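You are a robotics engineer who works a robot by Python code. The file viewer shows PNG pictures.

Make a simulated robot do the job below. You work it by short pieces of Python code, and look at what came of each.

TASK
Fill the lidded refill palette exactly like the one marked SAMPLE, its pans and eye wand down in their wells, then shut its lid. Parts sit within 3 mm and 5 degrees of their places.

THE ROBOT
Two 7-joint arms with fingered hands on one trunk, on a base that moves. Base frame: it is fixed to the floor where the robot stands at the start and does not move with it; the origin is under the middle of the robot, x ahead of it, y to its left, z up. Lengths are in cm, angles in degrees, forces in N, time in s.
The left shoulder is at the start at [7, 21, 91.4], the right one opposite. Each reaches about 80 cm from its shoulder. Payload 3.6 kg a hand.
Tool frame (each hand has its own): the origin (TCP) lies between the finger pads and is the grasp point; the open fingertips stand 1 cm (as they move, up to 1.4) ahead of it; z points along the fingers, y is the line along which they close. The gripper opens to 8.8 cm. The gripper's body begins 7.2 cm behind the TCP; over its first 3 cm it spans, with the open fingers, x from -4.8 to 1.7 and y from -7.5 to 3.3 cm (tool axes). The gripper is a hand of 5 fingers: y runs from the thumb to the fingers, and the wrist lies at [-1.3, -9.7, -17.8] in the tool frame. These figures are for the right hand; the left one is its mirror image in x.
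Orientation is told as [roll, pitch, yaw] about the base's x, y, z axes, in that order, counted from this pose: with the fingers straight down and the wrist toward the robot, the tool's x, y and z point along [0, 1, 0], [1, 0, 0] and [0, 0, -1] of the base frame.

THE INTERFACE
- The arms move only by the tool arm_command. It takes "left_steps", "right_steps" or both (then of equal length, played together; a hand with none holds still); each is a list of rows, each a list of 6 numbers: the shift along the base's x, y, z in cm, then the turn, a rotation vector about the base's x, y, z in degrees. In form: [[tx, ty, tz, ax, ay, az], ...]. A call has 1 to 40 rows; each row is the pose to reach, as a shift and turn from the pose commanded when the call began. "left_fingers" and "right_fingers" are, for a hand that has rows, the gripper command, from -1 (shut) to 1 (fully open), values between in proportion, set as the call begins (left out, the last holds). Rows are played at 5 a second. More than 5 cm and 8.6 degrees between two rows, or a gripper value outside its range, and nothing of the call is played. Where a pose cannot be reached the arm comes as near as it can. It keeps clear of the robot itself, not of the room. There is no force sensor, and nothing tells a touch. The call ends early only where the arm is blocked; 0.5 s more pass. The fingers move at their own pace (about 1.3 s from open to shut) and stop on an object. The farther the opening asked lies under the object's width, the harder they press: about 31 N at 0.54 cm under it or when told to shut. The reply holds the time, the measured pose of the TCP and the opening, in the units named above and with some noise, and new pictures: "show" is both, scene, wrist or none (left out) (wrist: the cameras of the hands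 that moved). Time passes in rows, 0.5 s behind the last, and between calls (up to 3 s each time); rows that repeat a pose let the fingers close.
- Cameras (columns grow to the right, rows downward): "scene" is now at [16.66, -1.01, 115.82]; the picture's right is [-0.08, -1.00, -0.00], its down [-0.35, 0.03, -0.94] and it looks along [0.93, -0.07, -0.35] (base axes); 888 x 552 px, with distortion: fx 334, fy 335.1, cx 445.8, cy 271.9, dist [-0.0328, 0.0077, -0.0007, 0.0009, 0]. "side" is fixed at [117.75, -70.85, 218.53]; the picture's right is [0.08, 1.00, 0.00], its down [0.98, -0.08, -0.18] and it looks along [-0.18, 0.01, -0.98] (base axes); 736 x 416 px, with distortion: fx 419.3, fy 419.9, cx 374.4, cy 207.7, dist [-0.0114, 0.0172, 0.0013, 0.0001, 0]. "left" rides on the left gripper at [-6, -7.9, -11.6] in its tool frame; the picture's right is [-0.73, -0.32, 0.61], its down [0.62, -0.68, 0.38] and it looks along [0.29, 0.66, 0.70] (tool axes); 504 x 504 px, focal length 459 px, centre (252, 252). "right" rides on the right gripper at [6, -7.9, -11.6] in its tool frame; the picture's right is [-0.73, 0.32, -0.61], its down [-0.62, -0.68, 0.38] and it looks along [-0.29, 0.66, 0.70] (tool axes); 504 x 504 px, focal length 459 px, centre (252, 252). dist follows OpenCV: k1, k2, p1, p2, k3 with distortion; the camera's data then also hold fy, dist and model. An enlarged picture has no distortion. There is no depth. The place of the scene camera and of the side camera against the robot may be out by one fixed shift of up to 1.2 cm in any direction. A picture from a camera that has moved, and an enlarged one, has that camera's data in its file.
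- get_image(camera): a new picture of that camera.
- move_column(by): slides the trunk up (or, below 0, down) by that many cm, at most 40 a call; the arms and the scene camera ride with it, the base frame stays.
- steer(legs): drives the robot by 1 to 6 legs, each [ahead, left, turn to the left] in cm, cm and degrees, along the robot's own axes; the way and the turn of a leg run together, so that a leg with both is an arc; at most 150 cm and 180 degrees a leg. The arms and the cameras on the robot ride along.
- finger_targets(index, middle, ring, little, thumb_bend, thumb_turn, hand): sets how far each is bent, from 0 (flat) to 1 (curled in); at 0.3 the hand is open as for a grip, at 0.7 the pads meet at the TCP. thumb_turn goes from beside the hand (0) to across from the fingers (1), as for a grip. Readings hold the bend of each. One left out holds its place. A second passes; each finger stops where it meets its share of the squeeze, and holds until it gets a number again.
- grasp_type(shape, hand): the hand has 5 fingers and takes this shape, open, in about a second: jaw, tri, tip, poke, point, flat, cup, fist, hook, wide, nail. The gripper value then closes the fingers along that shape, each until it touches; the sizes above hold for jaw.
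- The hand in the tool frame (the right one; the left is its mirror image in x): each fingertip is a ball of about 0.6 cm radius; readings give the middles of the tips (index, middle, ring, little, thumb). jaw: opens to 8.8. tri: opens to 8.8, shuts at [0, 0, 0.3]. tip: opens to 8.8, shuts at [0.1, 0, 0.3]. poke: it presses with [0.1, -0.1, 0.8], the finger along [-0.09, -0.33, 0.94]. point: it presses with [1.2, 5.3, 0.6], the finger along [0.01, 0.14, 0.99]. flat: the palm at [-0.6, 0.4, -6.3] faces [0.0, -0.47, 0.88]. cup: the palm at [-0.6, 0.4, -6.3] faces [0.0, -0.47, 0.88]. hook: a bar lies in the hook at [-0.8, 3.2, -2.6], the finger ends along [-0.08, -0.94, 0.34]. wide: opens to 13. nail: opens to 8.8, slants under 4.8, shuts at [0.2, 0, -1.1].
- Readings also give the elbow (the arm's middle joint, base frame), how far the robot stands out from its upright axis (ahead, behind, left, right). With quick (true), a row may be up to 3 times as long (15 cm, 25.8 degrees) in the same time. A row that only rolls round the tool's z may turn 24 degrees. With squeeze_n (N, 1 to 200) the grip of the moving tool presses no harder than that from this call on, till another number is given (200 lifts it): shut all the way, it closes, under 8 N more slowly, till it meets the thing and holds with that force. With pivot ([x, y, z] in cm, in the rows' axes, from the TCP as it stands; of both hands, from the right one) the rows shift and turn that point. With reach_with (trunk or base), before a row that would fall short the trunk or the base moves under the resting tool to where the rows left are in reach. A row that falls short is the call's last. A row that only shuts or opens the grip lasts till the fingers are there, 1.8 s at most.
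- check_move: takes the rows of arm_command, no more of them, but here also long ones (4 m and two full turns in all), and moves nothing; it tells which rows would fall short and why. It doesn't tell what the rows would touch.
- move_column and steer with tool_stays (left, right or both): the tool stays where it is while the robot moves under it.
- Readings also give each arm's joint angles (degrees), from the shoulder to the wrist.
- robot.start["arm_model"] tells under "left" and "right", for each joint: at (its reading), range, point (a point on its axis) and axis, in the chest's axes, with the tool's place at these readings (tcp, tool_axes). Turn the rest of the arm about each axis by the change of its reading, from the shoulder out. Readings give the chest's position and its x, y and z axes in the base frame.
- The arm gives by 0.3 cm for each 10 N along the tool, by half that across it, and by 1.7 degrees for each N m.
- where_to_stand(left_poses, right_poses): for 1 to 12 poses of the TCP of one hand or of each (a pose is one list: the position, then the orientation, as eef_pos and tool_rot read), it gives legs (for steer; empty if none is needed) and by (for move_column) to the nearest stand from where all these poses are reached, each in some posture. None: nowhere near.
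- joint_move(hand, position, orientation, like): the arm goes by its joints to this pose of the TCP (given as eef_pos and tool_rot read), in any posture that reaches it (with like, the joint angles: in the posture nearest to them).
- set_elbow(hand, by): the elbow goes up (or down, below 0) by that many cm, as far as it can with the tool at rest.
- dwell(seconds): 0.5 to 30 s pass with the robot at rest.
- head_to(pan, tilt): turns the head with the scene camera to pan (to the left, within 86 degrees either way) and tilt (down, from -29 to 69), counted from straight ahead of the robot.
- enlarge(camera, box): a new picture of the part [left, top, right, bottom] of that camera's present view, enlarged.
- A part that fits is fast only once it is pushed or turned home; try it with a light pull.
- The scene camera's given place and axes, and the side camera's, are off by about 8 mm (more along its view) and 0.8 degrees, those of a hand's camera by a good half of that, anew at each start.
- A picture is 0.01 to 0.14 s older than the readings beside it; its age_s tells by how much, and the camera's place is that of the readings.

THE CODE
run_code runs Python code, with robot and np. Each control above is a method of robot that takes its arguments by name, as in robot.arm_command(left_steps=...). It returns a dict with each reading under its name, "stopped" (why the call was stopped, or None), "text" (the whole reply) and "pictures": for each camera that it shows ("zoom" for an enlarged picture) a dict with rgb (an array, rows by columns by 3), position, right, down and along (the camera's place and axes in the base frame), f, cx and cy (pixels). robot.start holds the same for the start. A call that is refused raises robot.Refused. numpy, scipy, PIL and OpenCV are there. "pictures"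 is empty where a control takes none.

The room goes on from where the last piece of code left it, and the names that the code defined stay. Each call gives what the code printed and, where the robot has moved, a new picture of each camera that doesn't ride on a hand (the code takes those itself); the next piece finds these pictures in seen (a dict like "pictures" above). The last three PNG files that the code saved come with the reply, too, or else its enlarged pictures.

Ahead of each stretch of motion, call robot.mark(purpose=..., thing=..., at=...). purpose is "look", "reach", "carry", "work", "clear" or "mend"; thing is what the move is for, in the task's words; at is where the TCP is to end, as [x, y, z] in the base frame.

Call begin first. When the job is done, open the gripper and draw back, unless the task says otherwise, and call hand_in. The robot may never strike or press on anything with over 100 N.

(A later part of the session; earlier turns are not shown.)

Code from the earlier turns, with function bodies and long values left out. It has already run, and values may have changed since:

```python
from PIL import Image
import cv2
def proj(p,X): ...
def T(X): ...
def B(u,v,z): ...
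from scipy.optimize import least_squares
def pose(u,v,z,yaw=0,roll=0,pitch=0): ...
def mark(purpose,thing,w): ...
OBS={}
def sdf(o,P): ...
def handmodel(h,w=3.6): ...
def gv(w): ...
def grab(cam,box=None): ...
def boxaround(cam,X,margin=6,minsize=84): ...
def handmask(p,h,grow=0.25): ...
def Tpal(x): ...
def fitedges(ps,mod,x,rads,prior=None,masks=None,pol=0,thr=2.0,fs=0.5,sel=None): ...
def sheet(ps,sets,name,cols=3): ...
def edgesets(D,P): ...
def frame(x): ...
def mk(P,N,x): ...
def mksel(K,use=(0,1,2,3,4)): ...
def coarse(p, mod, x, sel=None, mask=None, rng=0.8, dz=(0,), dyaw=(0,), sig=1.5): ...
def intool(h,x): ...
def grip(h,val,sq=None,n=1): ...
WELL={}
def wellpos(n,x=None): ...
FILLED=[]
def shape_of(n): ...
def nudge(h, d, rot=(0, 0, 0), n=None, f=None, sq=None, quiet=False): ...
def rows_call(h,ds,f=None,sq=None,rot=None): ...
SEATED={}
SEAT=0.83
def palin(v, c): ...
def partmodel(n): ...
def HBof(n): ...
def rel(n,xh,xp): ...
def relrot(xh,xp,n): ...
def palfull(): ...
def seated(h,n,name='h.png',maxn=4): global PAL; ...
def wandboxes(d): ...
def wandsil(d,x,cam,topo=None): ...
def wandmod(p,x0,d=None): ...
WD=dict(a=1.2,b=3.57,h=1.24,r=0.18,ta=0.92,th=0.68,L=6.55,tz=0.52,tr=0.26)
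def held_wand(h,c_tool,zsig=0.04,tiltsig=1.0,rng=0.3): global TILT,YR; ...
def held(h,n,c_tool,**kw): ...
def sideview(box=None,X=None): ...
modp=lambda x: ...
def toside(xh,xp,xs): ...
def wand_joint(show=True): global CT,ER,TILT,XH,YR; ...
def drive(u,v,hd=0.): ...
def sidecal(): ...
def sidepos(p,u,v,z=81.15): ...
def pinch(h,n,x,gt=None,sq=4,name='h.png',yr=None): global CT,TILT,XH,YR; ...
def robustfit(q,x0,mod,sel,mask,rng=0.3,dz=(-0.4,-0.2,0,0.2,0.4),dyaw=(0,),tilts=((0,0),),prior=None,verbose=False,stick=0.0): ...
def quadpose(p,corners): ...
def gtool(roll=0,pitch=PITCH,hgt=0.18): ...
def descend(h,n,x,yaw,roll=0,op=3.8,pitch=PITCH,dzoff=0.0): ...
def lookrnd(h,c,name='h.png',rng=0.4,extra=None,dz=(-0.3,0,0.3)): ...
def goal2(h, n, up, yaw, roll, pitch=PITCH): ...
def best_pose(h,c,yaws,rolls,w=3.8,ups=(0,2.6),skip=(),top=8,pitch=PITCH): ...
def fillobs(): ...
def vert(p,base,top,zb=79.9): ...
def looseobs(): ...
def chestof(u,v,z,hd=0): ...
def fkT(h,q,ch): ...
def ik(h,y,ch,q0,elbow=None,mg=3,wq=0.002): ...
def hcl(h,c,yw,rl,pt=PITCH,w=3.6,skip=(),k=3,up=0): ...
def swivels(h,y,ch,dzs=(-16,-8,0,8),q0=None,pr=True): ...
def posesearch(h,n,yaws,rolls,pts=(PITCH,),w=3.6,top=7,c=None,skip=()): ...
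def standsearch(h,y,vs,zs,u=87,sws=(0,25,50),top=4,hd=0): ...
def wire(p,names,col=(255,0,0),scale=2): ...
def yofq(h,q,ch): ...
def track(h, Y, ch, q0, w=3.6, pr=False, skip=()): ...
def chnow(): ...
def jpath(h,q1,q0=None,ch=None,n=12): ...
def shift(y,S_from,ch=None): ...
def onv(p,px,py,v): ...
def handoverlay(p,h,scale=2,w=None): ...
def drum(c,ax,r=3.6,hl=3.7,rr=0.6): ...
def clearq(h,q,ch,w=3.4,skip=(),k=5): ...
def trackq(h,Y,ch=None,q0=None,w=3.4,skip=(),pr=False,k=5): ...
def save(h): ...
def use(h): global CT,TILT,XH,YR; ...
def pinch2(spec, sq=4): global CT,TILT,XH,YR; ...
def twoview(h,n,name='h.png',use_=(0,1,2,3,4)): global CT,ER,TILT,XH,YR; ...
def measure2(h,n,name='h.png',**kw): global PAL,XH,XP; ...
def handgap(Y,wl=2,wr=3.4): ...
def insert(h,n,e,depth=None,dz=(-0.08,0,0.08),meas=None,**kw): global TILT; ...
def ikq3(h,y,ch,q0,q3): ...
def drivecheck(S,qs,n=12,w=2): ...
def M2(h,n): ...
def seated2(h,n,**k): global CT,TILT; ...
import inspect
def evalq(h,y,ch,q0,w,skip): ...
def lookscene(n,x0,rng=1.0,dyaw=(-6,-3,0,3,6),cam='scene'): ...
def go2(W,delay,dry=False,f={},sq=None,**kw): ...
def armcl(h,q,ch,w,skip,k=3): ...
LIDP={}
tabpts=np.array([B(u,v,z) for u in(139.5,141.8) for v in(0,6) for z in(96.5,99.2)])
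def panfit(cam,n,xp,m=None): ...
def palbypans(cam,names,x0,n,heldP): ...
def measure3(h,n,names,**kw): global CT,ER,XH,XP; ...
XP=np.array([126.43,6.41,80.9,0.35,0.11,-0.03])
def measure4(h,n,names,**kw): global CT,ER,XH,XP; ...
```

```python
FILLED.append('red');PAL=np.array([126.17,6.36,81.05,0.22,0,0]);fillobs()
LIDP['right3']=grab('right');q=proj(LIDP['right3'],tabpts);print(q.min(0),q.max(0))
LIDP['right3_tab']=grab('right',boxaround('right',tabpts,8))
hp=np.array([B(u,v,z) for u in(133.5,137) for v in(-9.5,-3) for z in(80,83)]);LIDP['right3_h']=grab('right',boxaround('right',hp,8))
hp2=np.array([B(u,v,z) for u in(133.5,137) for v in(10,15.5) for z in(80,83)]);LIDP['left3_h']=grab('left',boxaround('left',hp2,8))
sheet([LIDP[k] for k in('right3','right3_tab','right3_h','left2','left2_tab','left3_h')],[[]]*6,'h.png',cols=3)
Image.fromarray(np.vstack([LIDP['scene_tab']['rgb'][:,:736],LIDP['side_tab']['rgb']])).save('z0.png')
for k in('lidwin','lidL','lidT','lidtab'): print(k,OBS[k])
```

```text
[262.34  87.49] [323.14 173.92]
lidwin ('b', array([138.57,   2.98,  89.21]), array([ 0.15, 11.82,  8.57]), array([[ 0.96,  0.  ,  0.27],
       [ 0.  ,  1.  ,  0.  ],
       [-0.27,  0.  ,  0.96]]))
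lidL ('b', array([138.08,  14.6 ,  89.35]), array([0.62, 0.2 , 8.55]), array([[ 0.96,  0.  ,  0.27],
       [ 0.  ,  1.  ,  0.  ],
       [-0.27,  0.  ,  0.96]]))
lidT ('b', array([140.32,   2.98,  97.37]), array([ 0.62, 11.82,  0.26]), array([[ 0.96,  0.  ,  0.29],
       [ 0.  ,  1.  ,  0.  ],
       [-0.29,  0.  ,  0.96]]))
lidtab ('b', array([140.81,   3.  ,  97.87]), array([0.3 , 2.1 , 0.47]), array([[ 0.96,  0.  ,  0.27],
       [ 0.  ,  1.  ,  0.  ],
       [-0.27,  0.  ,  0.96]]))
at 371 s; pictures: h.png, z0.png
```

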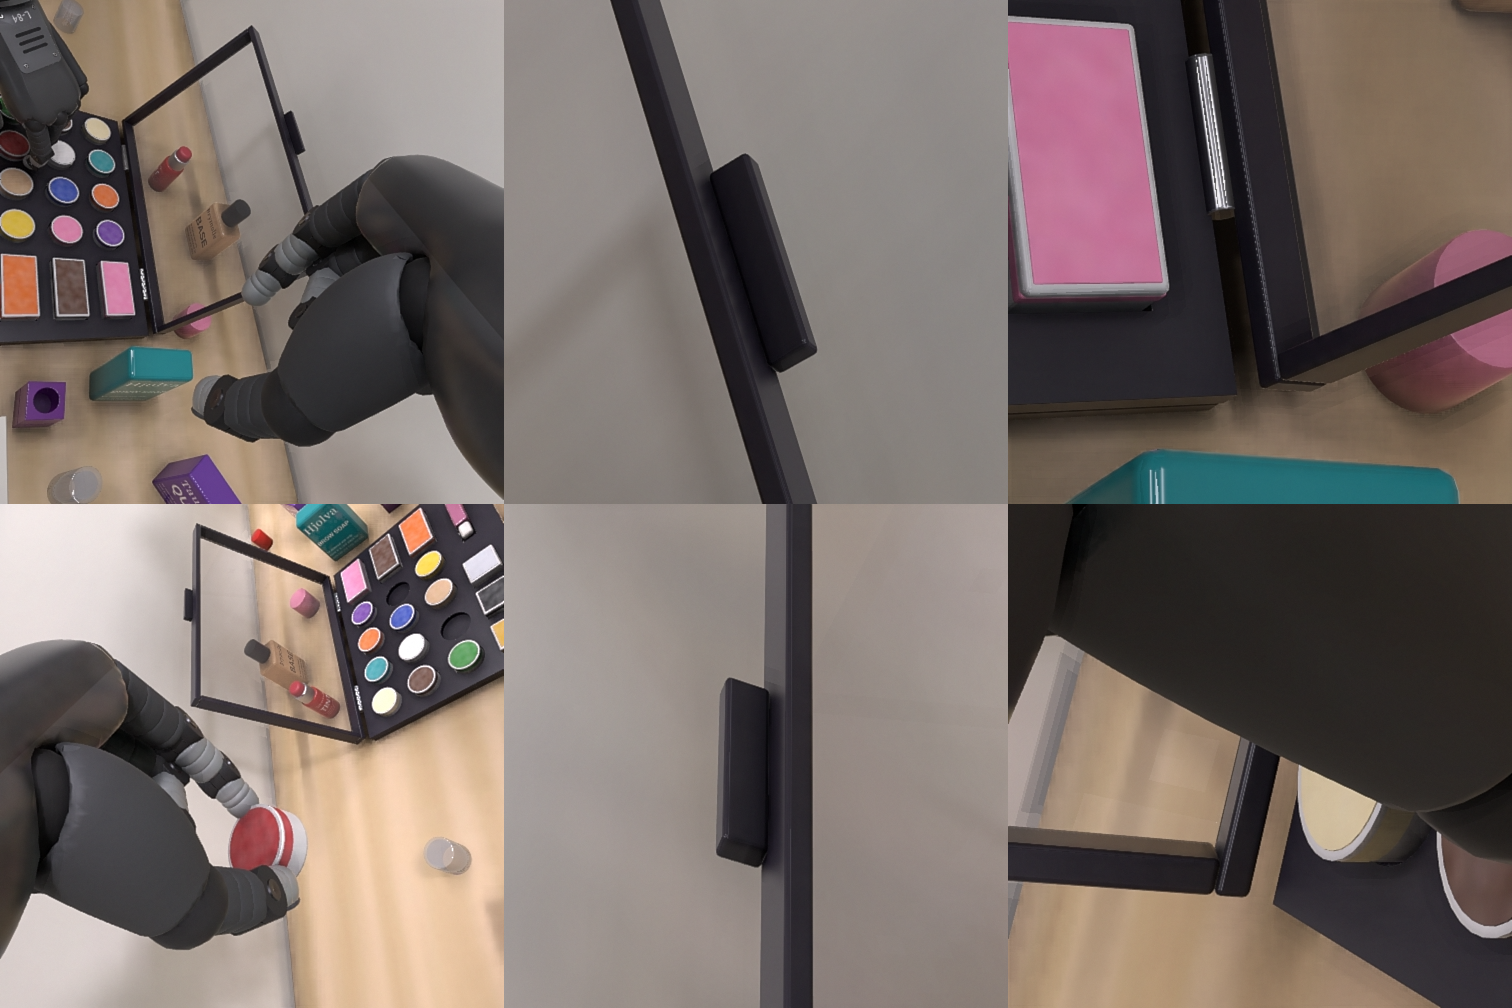

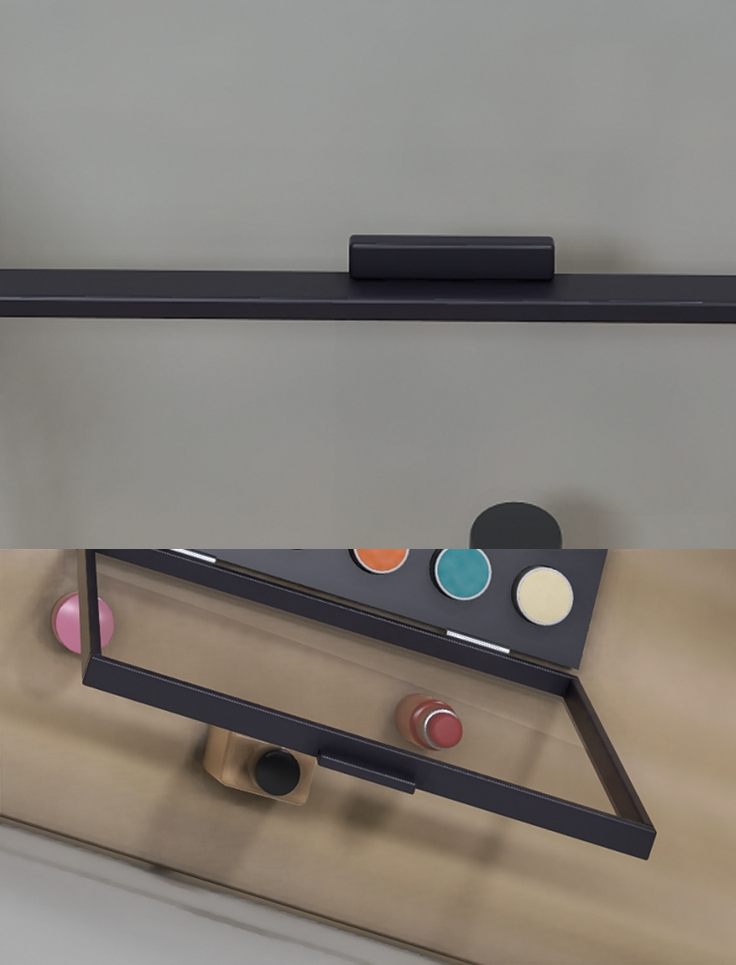

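```python
def lidpt(L,s,t,v,a=None):
    a=np.radians(L['a'] if a is None else a);u=L['uh']-s*np.cos(a)+t*np.sin(a);z=L['zh']+s*np.sin(a)+t*np.cos(a)
    return np.array([u-np.radians(0.22)*(v-3),v,z])
L0=dict(uh=134.98,zh=81.05,a=105.5,s0=0.22,s1=17.42,t0=0.02,t1=1.25,v0=-8.85,v1=14.75,s2=18.4,ta=0.75,tb=1.25,va=0.95,vb=4.95)
obs=[('left2_tab',(213,351),'s2','tb','vb'),('left2_tab',(226,345),'s2','ta','vb'),('left2_tab',(264,354),'s1','ta','vb'),('left2_tab',(218,178),'s2','tb','va'),('left2_tab',(227,174),'s2','ta','va'),('left2_tab',(264,185),'s1','ta','va'),
('right3_tab',(267,364),'s1','ta','va'),('right3_tab',(302,339),'s2','ta','va'),('right3_tab',(314,349),'s2','tb','va'),('right3_tab',(276,374),'s1','tb','va'),('right3_tab',(206,177),'s1','ta','vb'),('right3_tab',(242,154),'s2','ta','vb'),('right3_tab',(250,159),'s2','tb','vb'),
('right3_h',(252,386),'s0','t0','v0'),('left3_h',(239,392),'s0','t0','v1'),('right3',(250,26.5),'s1','t0','v1'),('left2',(198,20),'s1','t0','v0'),('left2',(198,193),'s1','t0','v1'),
('right3_h',(213,213),0,0,-5.95),('right3_h',(191,55),0,0,-2.95)]
keys=['uh','zh','a','s1','s2','ta','tb','va','vb','s0','v0','v1'];cams=sorted({o[0].split('_')[0] for o in obs})
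def res(x):
    L=dict(L0,**dict(zip(keys,x)));off=dict(zip(cams,x[len(keys):].reshape(-1,3)));r=[]
    for k,px,s,t,v in obs:
        g=lambda a:L[a] if isinstance(a,str) else a
        p=LIDP[k];X=B(*(lidpt(L,g(s),g(t),g(v))+off[k.split('_')[0]]));d=(proj(p,X[None])[0]-px)*np.linalg.norm(X-p['position'])/p['f']
        r+=list(d/(0.04 if isinstance(s,str) else 0.25))
    return np.r_[r,x[len(keys):]/0.12,(L['uh']-134.98)/0.1,(L['zh']-81.05)/0.1,(L['s1']-L['s0']-17.21)/0.05]
s=least_squares(res,np.r_[[L0[k] for k in keys],np.zeros(3*len(cams))],loss='soft_l1');LID=dict(L0,**dict(zip(keys,map(float,s.x))));print({k:round(v,2) for k,v in LID.items()},dict(zip(cams,s.x[len(keys):].reshape(-1,3).round(2).tolist())),np.abs(s.fun).round(1).tolist())
def lidwire(p,L,a=None,off=(0,0,0),col=(255,0,0)):
    im=np.ascontiguousarray(p['rgb'].copy())
    for S_,T_,V_ in(((L['s0'],L['s1']),(L['t0'],L['t1']),(L['v0'],L['v1'])),((L['s1'],L['s2']),(L['ta'],L['tb']),(L['va'],L['vb']))):
        C=[(i,j,k) for i in(0,1) for j in(0,1) for k in(0,1)];P=np.array([B(*(lidpt(L,S_[i],T_[j],V_[k],a)+off)) for i,j,k in C])
        for i in range(8):
            for j in range(i):
                if np.abs(np.array(C[i])-C[j]).sum()==1:
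                    X=P[i]+np.linspace(0,1,25)[:,None]*(P[j]-P[i]);X=X[(X-p['position'])@p['along']>1]
                    if len(X)>1:
                        q=proj(p,X)
                        if np.abs(q).max()<2e4: cv2.polylines(im,[np.round(q*8).astype(np.int32)],False,col,1,cv2.LINE_AA,3)
    return im
OFF=dict(zip(cams,s.x[len(keys):].reshape(-1,3)))
ims=[lidwire(LIDP[k],LID,off=OFF[k.split('_')[0]]) for k in('right3','right3_tab','right3_h','left2','left2_tab','left3_h')]
Image.fromarray(np.vstack([np.hstack(ims[:3]),np.hstack(ims[3:])])).save('h.png')
print('tab tip',lidpt(LID,LID['s2'],1.0,2.95),'rim inner top',lidpt(LID,LID['s1'],0,2.95))
```

```text
{'uh': 134.99, 'zh': 81.05, 'a': 106.13, 's0': 0.25, 's1': 17.47, 't0': 0.02, 't1': 1.25, 'v0': -8.55, 'v1': 14.64, 's2': 18.25, 'ta': 0.88, 'tb': 1.16, 'va': 1.03, 'vb': 5.02} {'left2': [0.01, 0.1, 0.0], 'left3': [0.03, 0.02, 0.08], 'right3': [-0.01, 0.01, -0.09]} [1.5, 0.1, 1.7, 2.7, 1.4, 0.4, 1.1, 4.6, 0.5, 0.8, 2.2, 2.5, 1.2, 1.6, 1.2, 2.4, 0.5, 1.0, 1.6, 0.1, 0.8, 0.7, 0.4, 1.1, 0.4, 0.0, 0.2, 0.5, 0.2, 0.0, 4.0, 3.3, 4.5, 0.9, 5.0, 0.7, 0.6, 2.5, 0.5, 2.7, 0.1, 0.9, 0.0, 0.2, 0.2, 0.7, 0.1, 0.1, 0.8, 0.1, 0.0, 0.1]
tab tip [141.02   2.95  98.3 ] rim inner top [139.85   2.95  97.82]
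at 371 s; pictures: h.png
```

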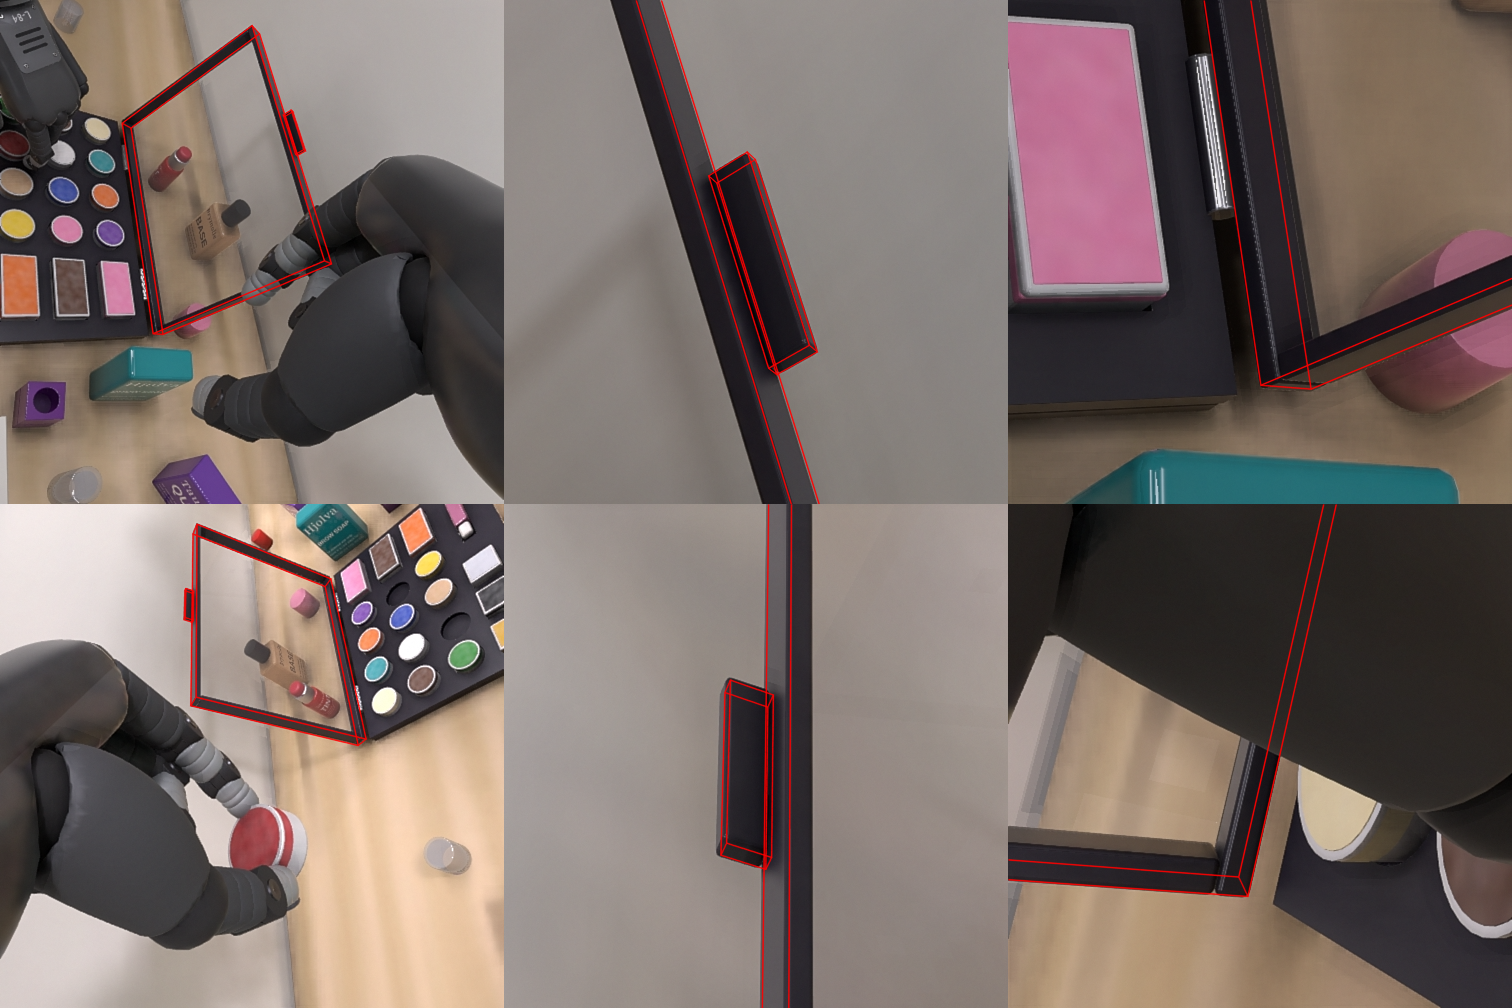

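```python
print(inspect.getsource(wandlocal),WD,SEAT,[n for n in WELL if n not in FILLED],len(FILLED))
def verify(cam,names,xp,name):
    ims=[];sets=[]
    for n in names:
        P,N,K=partmodel(n);mod=lambda x:mk(P,N,x);x0=np.r_[wellpos(n,xp)+[0,0,0.83 if n!='wand' else 0.8],xp[3],0,0];rd=shape_of(n)=='round'
        try:
            q=grab(cam,boxaround(cam,mod(x0)[0],8));m=handmask(q,'left',0.1)|handmask(q,'right',0.1)
            use=(0,) if n in('white',) else (0,2,3) if rd else (0,1,2,3)
            x,D,st=robustfit(q,x0,mod,mksel(K,use),m,0.12,(0,),prior=lambda x:np.r_[(x[3]-x0[3])*(10 if rd else 0.1),x[4:]/10])
            o,R=Tpal(xp);L=R.T@(frame(x)[0]-o)-WELL[n];print(cam,n,'top minus well',L.round(2).tolist(),'turn',relrot(x,xp,n).round(1).tolist(),st)
            ims.append(q);sets.append(edgesets(D,mod(x)[0])[0])
        except Exception as ex: print(n,ex)
    sheet(ims,sets,name,cols=4);im=Image.open(name);im.resize((im.width*3//4,im.height*3//4),Image.LANCZOS).save(name)
verify('left',['orangerect','brownrect','pinkrect','pink','yellow','tan','silversq','blacksq'],XP,'h.png')
XR=np.array([126.12,6.56,80.97,0.3,0.1,-0.04])
verify('right',['cream','teal','orange','purple','white','blue','pink','pinkrect'],XR,'h2.png')
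Image.fromarray(np.hstack([grab('left',[340,0,460,120])['rgb'],grab('left',[200,380,324,504])['rgb']])).save('z0.png')
```

```text
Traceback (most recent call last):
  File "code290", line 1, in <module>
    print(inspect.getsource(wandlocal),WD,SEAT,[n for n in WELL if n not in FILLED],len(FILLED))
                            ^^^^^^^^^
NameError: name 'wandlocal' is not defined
at 371 s; pictures: none, as the robot has not moved
```

```python
print([n for n in WELL if n not in FILLED],len(FILLED))
def verify(cam,names,xp,name):
    ims=[];sets=[]
    for n in names:
        P,N,K=partmodel(n);mod=lambda x:mk(P,N,x);x0=np.r_[wellpos(n,xp)+[0,0,0.83],xp[3],0,0];rd=shape_of(n)=='round'
        try:
            q=grab(cam,boxaround(cam,mod(x0)[0],8));m=handmask(q,'left',0.1)|handmask(q,'right',0.1)
            use=(0,1) if n in('white',) else (0,2,3) if rd else (0,1,2,3)
            x,D,st=robustfit(q,x0,mod,mksel(K,use),m,0.12,(0,),prior=lambda x:np.r_[(x[3]-x0[3])*(10 if rd else 0.1),x[4:]/10])
            o,R=Tpal(xp);L=R.T@(frame(x)[0]-o)-WELL[n];print(cam,n,'top minus well',L.round(2).tolist(),'turn',relrot(x,xp,n).round(1).tolist(),st)
            ims.append(q);sets.append(edgesets(D,mod(x)[0])[0])
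        except Exception as ex: print(n,ex)
    sheet(ims,sets,name,cols=4);im=Image.open(name);im.resize((im.width*3//4,im.height*3//4),Image.LANCZOS).save(name)
verify('left',['orangerect','brownrect','pinkrect','pink','yellow','tan','silversq','blacksq'],XP,'h.png')
XR=np.array([126.12,6.56,80.97,0.3,0.1,-0.04])
verify('right',['cream','teal','orange','purple','white','blue','pink','pinkrect'],XR,'h2.png')
Image.fromarray(np.hstack([grab('left',[340,0,460,120])['rgb'],grab('left',[200,380,324,504])['rgb']])).save('z0.png')
```

```text
[] 19
left orangerect top minus well [0.07, 0.01, 0.81] turn [-0.1, -0.1, -0.1] (117, 117, 0.13)
left brownrect top minus well [-0.03, -0.02, 0.83] turn [-0.1, -0.2, -0.3] (180, 148, 0.12)
left pinkrect top minus well [0.0, 0.05, 0.88] turn [-0.1, -0.3, 0.2] (209, 180, 0.12)
left pink top minus well [-0.04, -0.02, 0.88] turn [-0.3, -0.4, 0.0] (131, 123, 0.25)
left yellow top minus well [-0.0, -0.05, 0.85] turn [-0.2, -0.3, 0.0] (131, 131, 0.23)
left tan top minus well [0.03, -0.01, 0.85] turn [-0.2, -0.4, 0.0] (130, 122, 0.27)
left silversq top minus well [0.05, 0.04, 0.78] turn [-0.4, 0.2, -0.1] (134, 112, 0.23)
left blacksq top minus well [0.07, 0.01, 0.75] turn [-0.0, -0.3, -1.0] (105, 90, 0.18)
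right cream top minus well [-0.09, -0.14, 0.96] turn [-0.4, 1.6, 0.0] (87, 76, 0.4)
right teal top minus well [-0.02, 0.02, 0.82] turn [0.1, -0.1, 0.0] (129, 125, 0.14)
right orange top minus well [-0.08, 0.02, 0.81] turn [0.1, -0.1, 0.0] (125, 121, 0.17)
right purple top minus well [-0.04, 0.03, 0.81] turn [0.1, -0.2, 0.0] (127, 125, 0.14)
right white top minus well [0.03, 0.11, 0.72] turn [0.5, 0.0, 0.0] (54, 54, 0.2)
right blue top minus well [-0.01, -0.09, 0.83] turn [0.1, -0.1, 0.0] (127, 125, 0.12)
right pink top minus well [-0.04, -0.12, 0.9] turn [0.3, -0.2, 0.0] (101, 99, 0.18)
right pinkrect top minus well [0.02, 0.01, 0.83] turn [-0.1, -0.1, 0.1] (224, 224, 0.23)
at 371 s; pictures: h.png, h2.png, z0.png
```

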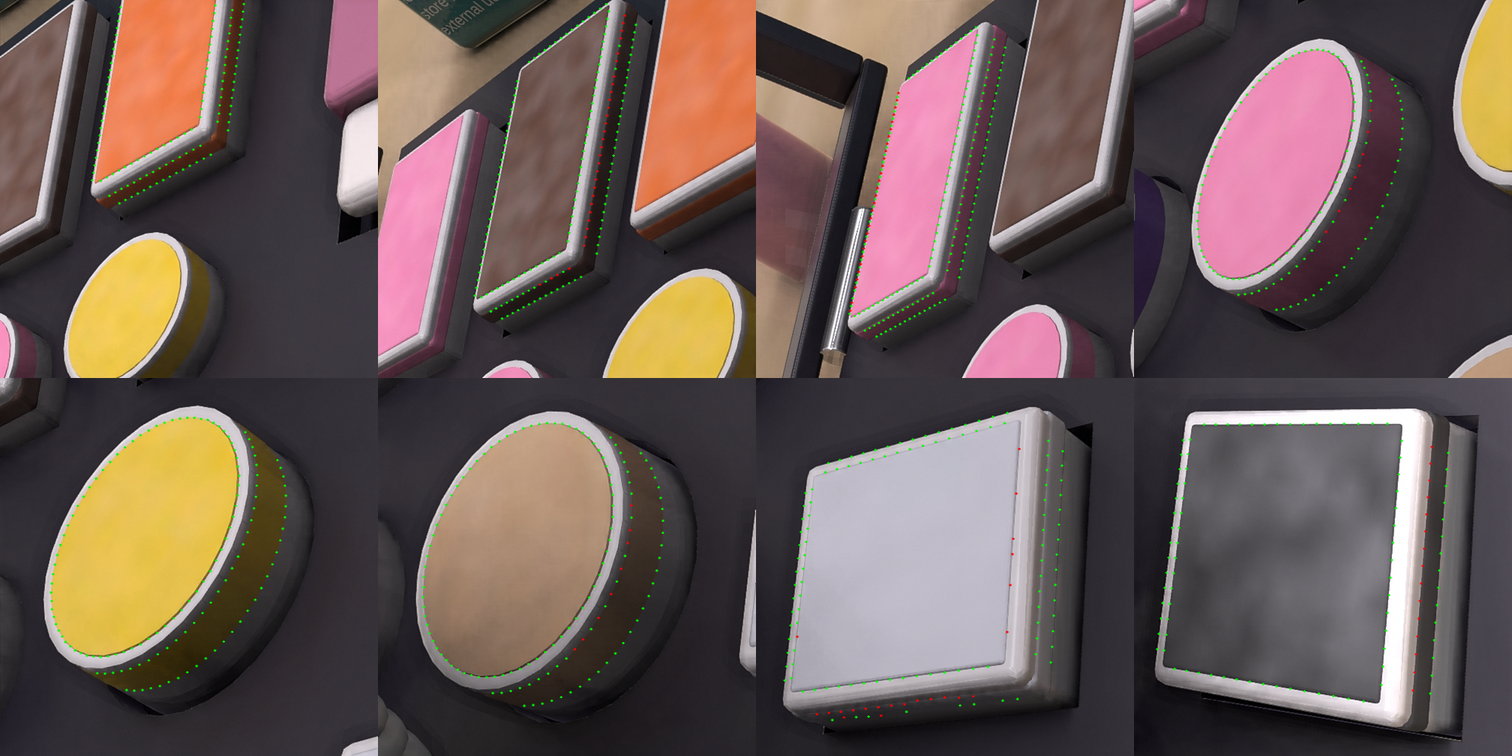

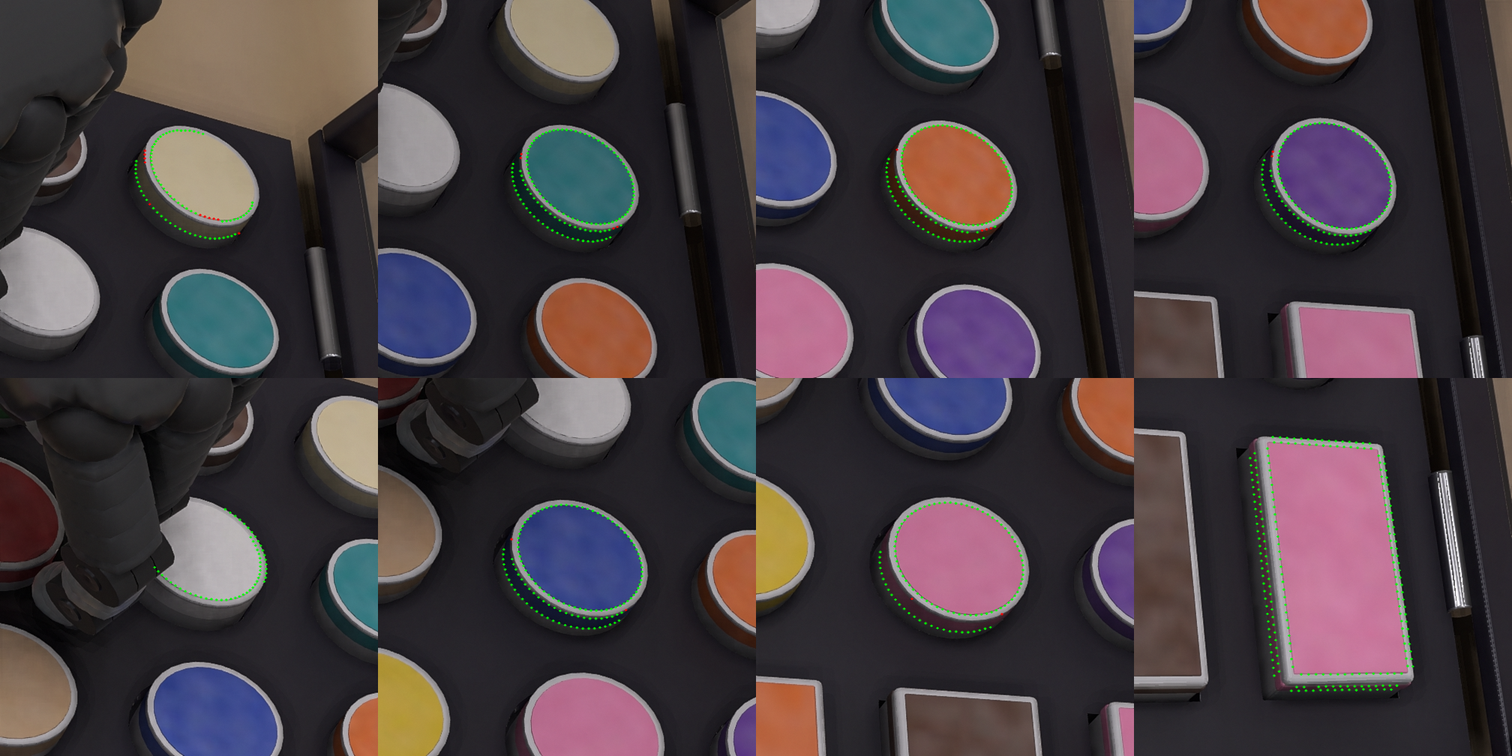

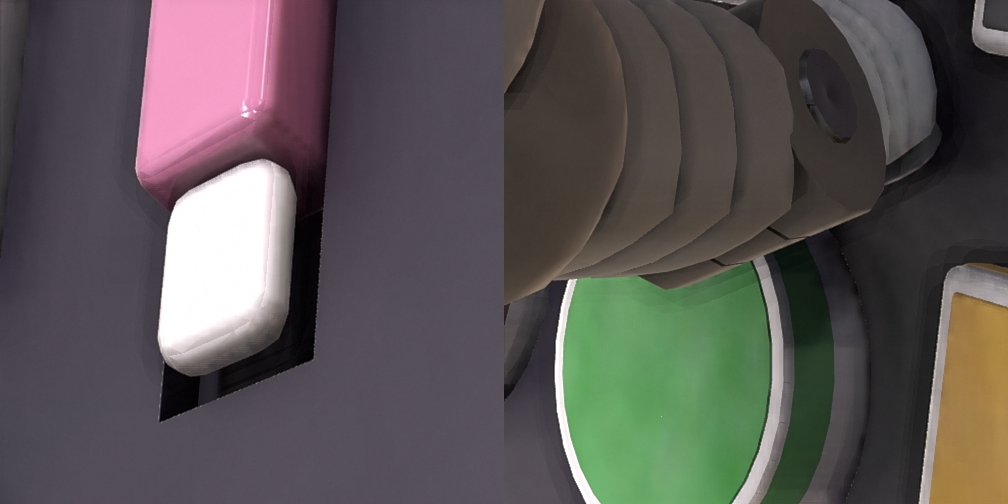

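```python
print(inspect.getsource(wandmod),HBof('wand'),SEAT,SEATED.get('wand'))
x0=np.r_[wellpos('wand',XP)+[0,0,HBof('wand')-0.48],XP[3],0,0]
q=grab('left',[340,0,460,120]);mod=wandmod(q,x0)
for dz in(0,0.3):
    x,D,st=fitedges([q],mod,x0+[0,0,dz,0,0,0],(8,5,3,2),thr=1.5,prior=lambda x:x[4:]/5);print(rel('wand',x,XP),relrot(x,XP,'wand'),st)
x,D,st=fitedges([q],mod,x0,(8,5,3,2),thr=1.5,prior=lambda x:x[4:]/5);sheet([q],edgesets(D,mod(x)[0]),'z0.png')
a=grab('side',[228,205,348,273])['rgb'];b=grab('side',[398,245,518,313])['rgb'];Image.fromarray(np.vstack([a,b])[::-1,::-1]).save('h.png')
```

```text
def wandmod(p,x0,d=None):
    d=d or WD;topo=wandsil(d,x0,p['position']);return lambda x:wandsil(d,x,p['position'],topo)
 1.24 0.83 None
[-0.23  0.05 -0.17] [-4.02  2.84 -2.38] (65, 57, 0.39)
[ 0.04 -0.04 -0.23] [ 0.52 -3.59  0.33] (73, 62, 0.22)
at 371 s; pictures: z0.png, h.png
```

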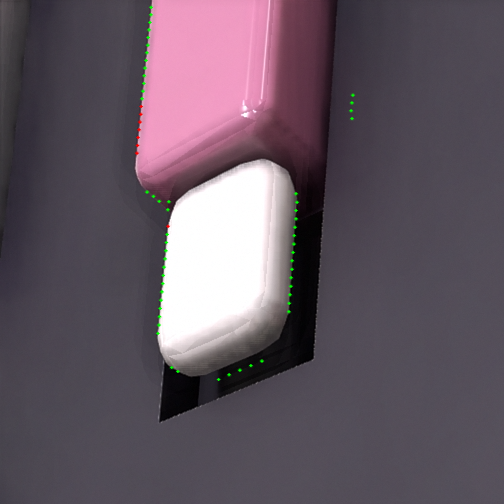

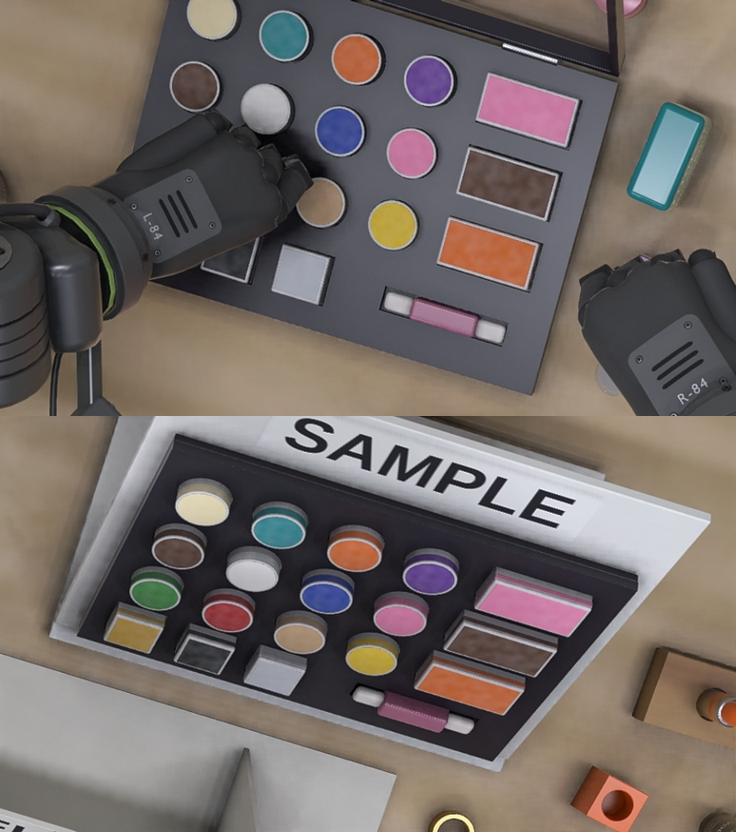

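```python
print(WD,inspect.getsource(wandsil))
refs={'orangerect':(0.05,0.01,0.82),'yellow':(0,-0.04,0.83),'silversq':(0.04,0.04,0.82),'brownrect':(-0.03,-0.02,0.83)}
def aligned(cam,box):
    q=grab(cam,box);Ps=[]
    for n,of in refs.items():
        P,N,K=partmodel(n);k=np.isin(K,(0,)) if n!='silversq' else np.isin(K,(1,));Ps.append((P[k]+WELL[n]+of,N[k]))
    P=np.vstack([a for a,b in Ps]);N=np.vstack([b for a,b in Ps]);mod=lambda x:mk(P,N,x)
    xs=coarse(q,mod,XP,None,None,1.5,(0,),(0,),sig=2.5)
    x,D,st=fitedges([q],mod,xs,(5,3,2),thr=1,prior=lambda x:np.r_[(x[2]-xs[2])/0.5,(x[3:]-XP[3:])/0.5]);print(cam,x,st)
    o1,R1=Tpal(x);o2,R2=Tpal(XP);A=R2@R1.T;q=dict(q);q['position']=A@(np.array(q['position'])-o1)+o2
    for k_ in('right','down','along'): q[k_]=A@np.array(q[k_])
    return q,edgesets(D,mod(x)[0])[0]
c=proj(grab('scene'),B(123,-2,81.5)[None])[0];qs,ss=aligned('scene',[c[0]-52,c[1]-32,c[0]+52,c[1]+32])
c=proj(grab('side'),B(123,-2,81.5)[None])[0];qd,sd=aligned('side',[c[0]-53,c[1]-30,c[0]+53,c[1]+30])
ims=[]
for dz,col in((0,(0,255,0)),):
    x=np.r_[wellpos('wand',XP)+[0,0,HBof('wand')-0.48+dz],XP[3],0,0]
    for p,s_ in((qs,ss),(qd,sd)):
        im=p['rgb'].copy()
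        for a in proj(p,wandmod(p,x)(x)[0]): cv2.circle(im,(int(round(a[0])),int(round(a[1]))),1,col,-1)
        ims.append(im)
Image.fromarray(np.vstack([ims[0][:,:736],ims[1]])).save('h.png')
im=q['rgb'].copy()
for a in proj(q,wandmod(q,x)(x)[0]): cv2.circle(im,(int(round(a[0])),int(round(a[1]))),1,(0,255,0),-1)
Image.fromarray(im).save('z0.png')
```

```text
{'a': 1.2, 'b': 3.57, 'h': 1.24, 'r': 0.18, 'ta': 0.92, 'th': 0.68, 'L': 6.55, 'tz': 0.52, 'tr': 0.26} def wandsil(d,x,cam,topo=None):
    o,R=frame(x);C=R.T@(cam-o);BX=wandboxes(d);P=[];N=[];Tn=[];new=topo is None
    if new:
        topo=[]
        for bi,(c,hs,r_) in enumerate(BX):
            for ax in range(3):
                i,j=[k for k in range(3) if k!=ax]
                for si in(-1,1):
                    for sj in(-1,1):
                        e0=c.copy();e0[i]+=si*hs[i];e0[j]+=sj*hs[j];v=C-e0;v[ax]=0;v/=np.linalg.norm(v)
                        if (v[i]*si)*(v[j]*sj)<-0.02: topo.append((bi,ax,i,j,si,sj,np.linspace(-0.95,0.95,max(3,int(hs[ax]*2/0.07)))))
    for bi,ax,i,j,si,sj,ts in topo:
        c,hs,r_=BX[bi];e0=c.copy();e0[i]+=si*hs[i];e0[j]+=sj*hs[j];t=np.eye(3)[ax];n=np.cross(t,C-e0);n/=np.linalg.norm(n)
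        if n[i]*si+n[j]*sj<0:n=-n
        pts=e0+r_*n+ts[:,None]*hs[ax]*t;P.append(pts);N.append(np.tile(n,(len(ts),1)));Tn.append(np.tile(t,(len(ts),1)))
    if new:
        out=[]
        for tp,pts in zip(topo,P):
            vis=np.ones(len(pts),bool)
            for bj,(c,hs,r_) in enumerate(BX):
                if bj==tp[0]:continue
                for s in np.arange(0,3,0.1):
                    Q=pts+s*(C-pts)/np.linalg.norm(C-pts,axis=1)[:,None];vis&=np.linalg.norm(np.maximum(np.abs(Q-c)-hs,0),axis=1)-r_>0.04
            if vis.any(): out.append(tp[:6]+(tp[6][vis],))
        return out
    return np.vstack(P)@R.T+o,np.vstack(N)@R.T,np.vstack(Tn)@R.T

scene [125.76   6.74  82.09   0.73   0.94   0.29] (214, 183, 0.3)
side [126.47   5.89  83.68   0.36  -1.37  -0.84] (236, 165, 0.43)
at 371 s; pictures: h.png, z0.png
```

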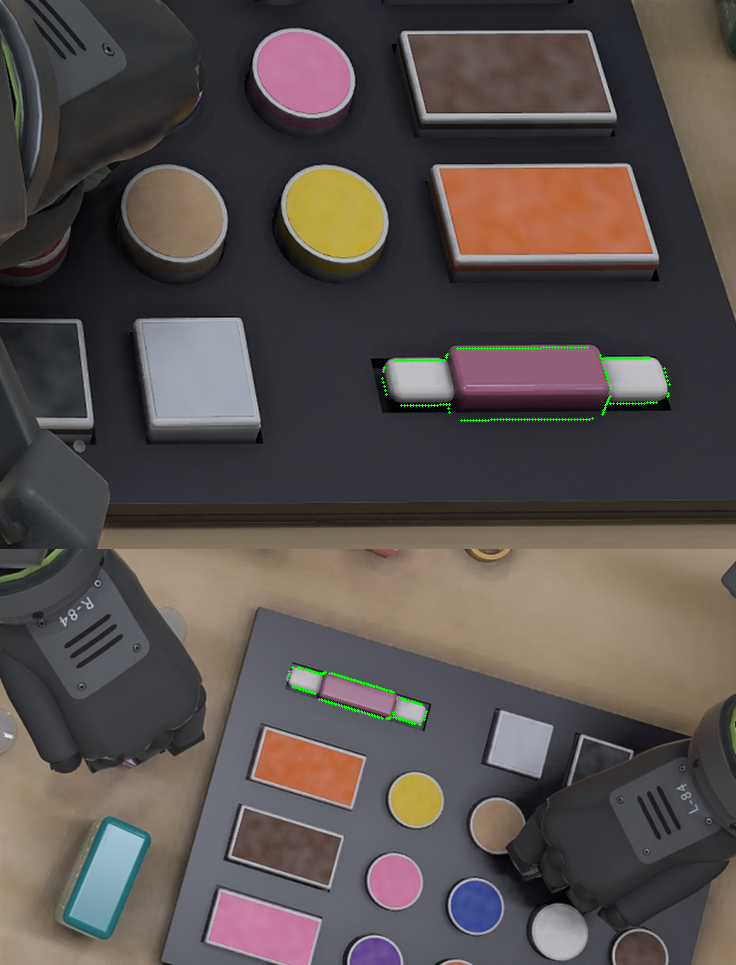

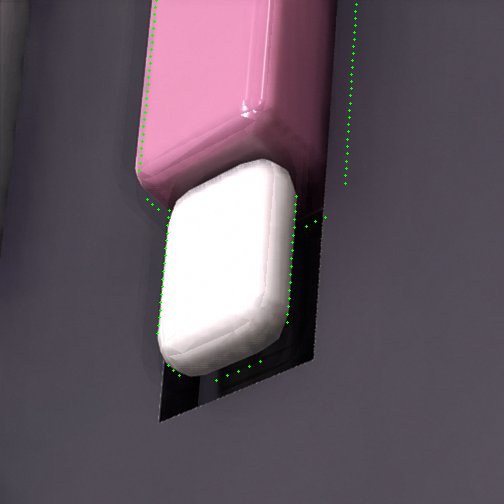

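```python
LID.update(ta=0.85,tb=1.22,t0=0.0)
def lidobs(a):
    ar=np.radians(a);R=np.array([[np.sin(ar),0,-np.cos(ar)],[0,1,0],[np.cos(ar),0,np.sin(ar)]]) # axes: t, v, s
    def bx(s,t,v): return ('b',lidpt(LID,np.mean(s),np.mean(t),np.mean(v),a),np.array([np.ptp(t),np.ptp(v),np.ptp(s)])/2,R)
    L=LID;V=(L['v0'],L['v1'])
    return {'lidwin':bx((L['s0'],L['s1']),(0.95,1.25),V),'lidT':bx((L['s1']-0.4,L['s1']),(0,1.25),V),'lidtab':bx((L['s1'],L['s2']),(L['ta'],L['tb']),(L['va'],L['vb'])),
            'lidL':bx((L['s0'],L['s1']),(0,1.25),(V[1]-0.4,V[1])),'lidR':bx((L['s0'],L['s1']),(0,1.25),(V[0],V[0]+0.4))}
WF=2.1;VL=3.0
def forkpose(a,w=WF,gap=0.03,yaw=0):
    p=np.interp(a,[0,30,60,90,106],[-36,-26,-14,-3,0]);si=np.interp(a,[0,15,30,60,90,106],[15.8,15.95,16.15,16.65,17.0,17.0])
    c=lidpt(LID,si,1.25+0.58+gap,VL,a);R=pose(0,0,0,yaw,0,p)[1]
    return tuple(np.r_[c-T(R@np.array([0,w/2+0.58,0.3])),yaw,0,p])
def partsclear(y,a,w=WF):
    p,R=pose(*y);out={}
    for k,g in handmodel('left',w).items():
        X=np.array([T(x) for x in g[:,:3]@R.T+p]);d=np.min([sdf(o,X) for o in lidobs(a).values()],0)-g[:,3]
        if k=='tips': m=g[:,1]>0;out['itip']=d[m].min();out['ttip']=d[~m].min()
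        else: out[k]=d.min()
    return out
for a in(106,100,90,80,70,60,50,40,30,20,10,5,0):
    y=forkpose(a);c=partsclear(y,a)
    play=next((d for d in np.arange(0,15,0.25) if partsclear(y,a-d)['ttip']<0 or partsclear(y,a-d)['thumb']<0),None)
    p,R=pose(*y);th=T(p+R@[0,-WF/2-0.66,0.25]);dd=th-[LID['uh'],0,LID['zh']]
    print(a,np.round(y,1),{k:round(float(v),2) for k,v in c.items() if v<1.5},'play',play,'thumb radius',round(float(np.hypot(dd[0],dd[2])),2),'z',th[2].round(2))
```

```text
106 [139.8   3.   97.2   0.    0.    0. ] {'itip': 0.02, 'ttip': 0.99, 'index': -0.02, 'thumb': 1.39, 'curled': 0.78} play 3.75 thumb radius 16.19 z 96.92
100 [138.1   3.   97.7   0.    0.   -1.1] {'itip': 0.03, 'ttip': 0.91, 'index': 0.09, 'thumb': 1.39, 'curled': 0.85} play 3.25 thumb radius 16.47 z 97.45
90 [135.2   3.   98.3   0.    0.   -3. ] {'itip': 0.03, 'ttip': 0.83, 'index': 0.27, 'thumb': 1.45, 'curled': 0.97} play 3.0 thumb radius 16.94 z 97.92
80 [132.2   3.   98.1   0.    0.   -6.7] {'itip': 0.03, 'ttip': 0.81, 'index': 0.42, 'thumb': 1.46, 'curled': 0.94} play 2.75 thumb radius 17.19 z 97.66
70 [129.4   3.   97.4   0.    0.  -10.3] {'itip': 0.03, 'ttip': 0.76, 'index': 0.55, 'thumb': 1.47, 'curled': 0.91} play 2.75 thumb radius 17.44 z 96.89
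60 [126.6   3.   96.3   0.    0.  -14. ] {'itip': 0.03, 'ttip': 0.69, 'index': 0.68, 'curled': 0.91} play 2.5 thumb radius 17.67 z 95.64
50 [124.2   3.   94.6   0.    0.  -18. ] {'itip': 0.03, 'ttip': 0.6, 'index': 0.77, 'thumb': 1.34, 'curled': 0.89} play 2.25 thumb radius 17.82 z 93.88
40 [122.1   3.   92.6   0.    0.  -22. ] {'itip': 0.03, 'ttip': 0.5, 'index': 0.88, 'thumb': 1.16, 'curled': 0.88} play 2.0 thumb radius 17.96 z 91.75
30 [120.3   3.   90.3   0.    0.  -26. ] {'itip': 0.03, 'ttip': 0.4, 'index': 0.98, 'thumb': 0.98, 'curled': 0.94} play 2.25 thumb radius 18.08 z 89.31
20 [119.    3.   87.7   0.    0.  -29.3] {'itip': 0.03, 'ttip': 0.34, 'index': 1.07, 'thumb': 0.86, 'curled': 1.12} play 2.25 thumb radius 18.24 z 86.68
10 [118.1   3.   85.    0.    0.  -32.7] {'itip': 0.03, 'ttip': 0.33, 'index': 1.15, 'thumb': 0.82, 'curled': 1.34} play 1.75 thumb radius 18.39 z 83.88
5 [117.9   3.   83.6   0.    0.  -34.3] {'itip': 0.03, 'ttip': 0.29, 'index': 1.19, 'thumb': 0.82, 'curled': 1.47} play 1.5 thumb radius 18.47 z 82.44
0 [117.7   3.   82.2   0.    0.  -36. ] {'itip': 0.03, 'ttip': 0.19, 'index': 1.22, 'thumb': 0.81} play 1.0 thumb radius 18.53 z 80.98
at 371 s; pictures: none, as the robot has not moved
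```

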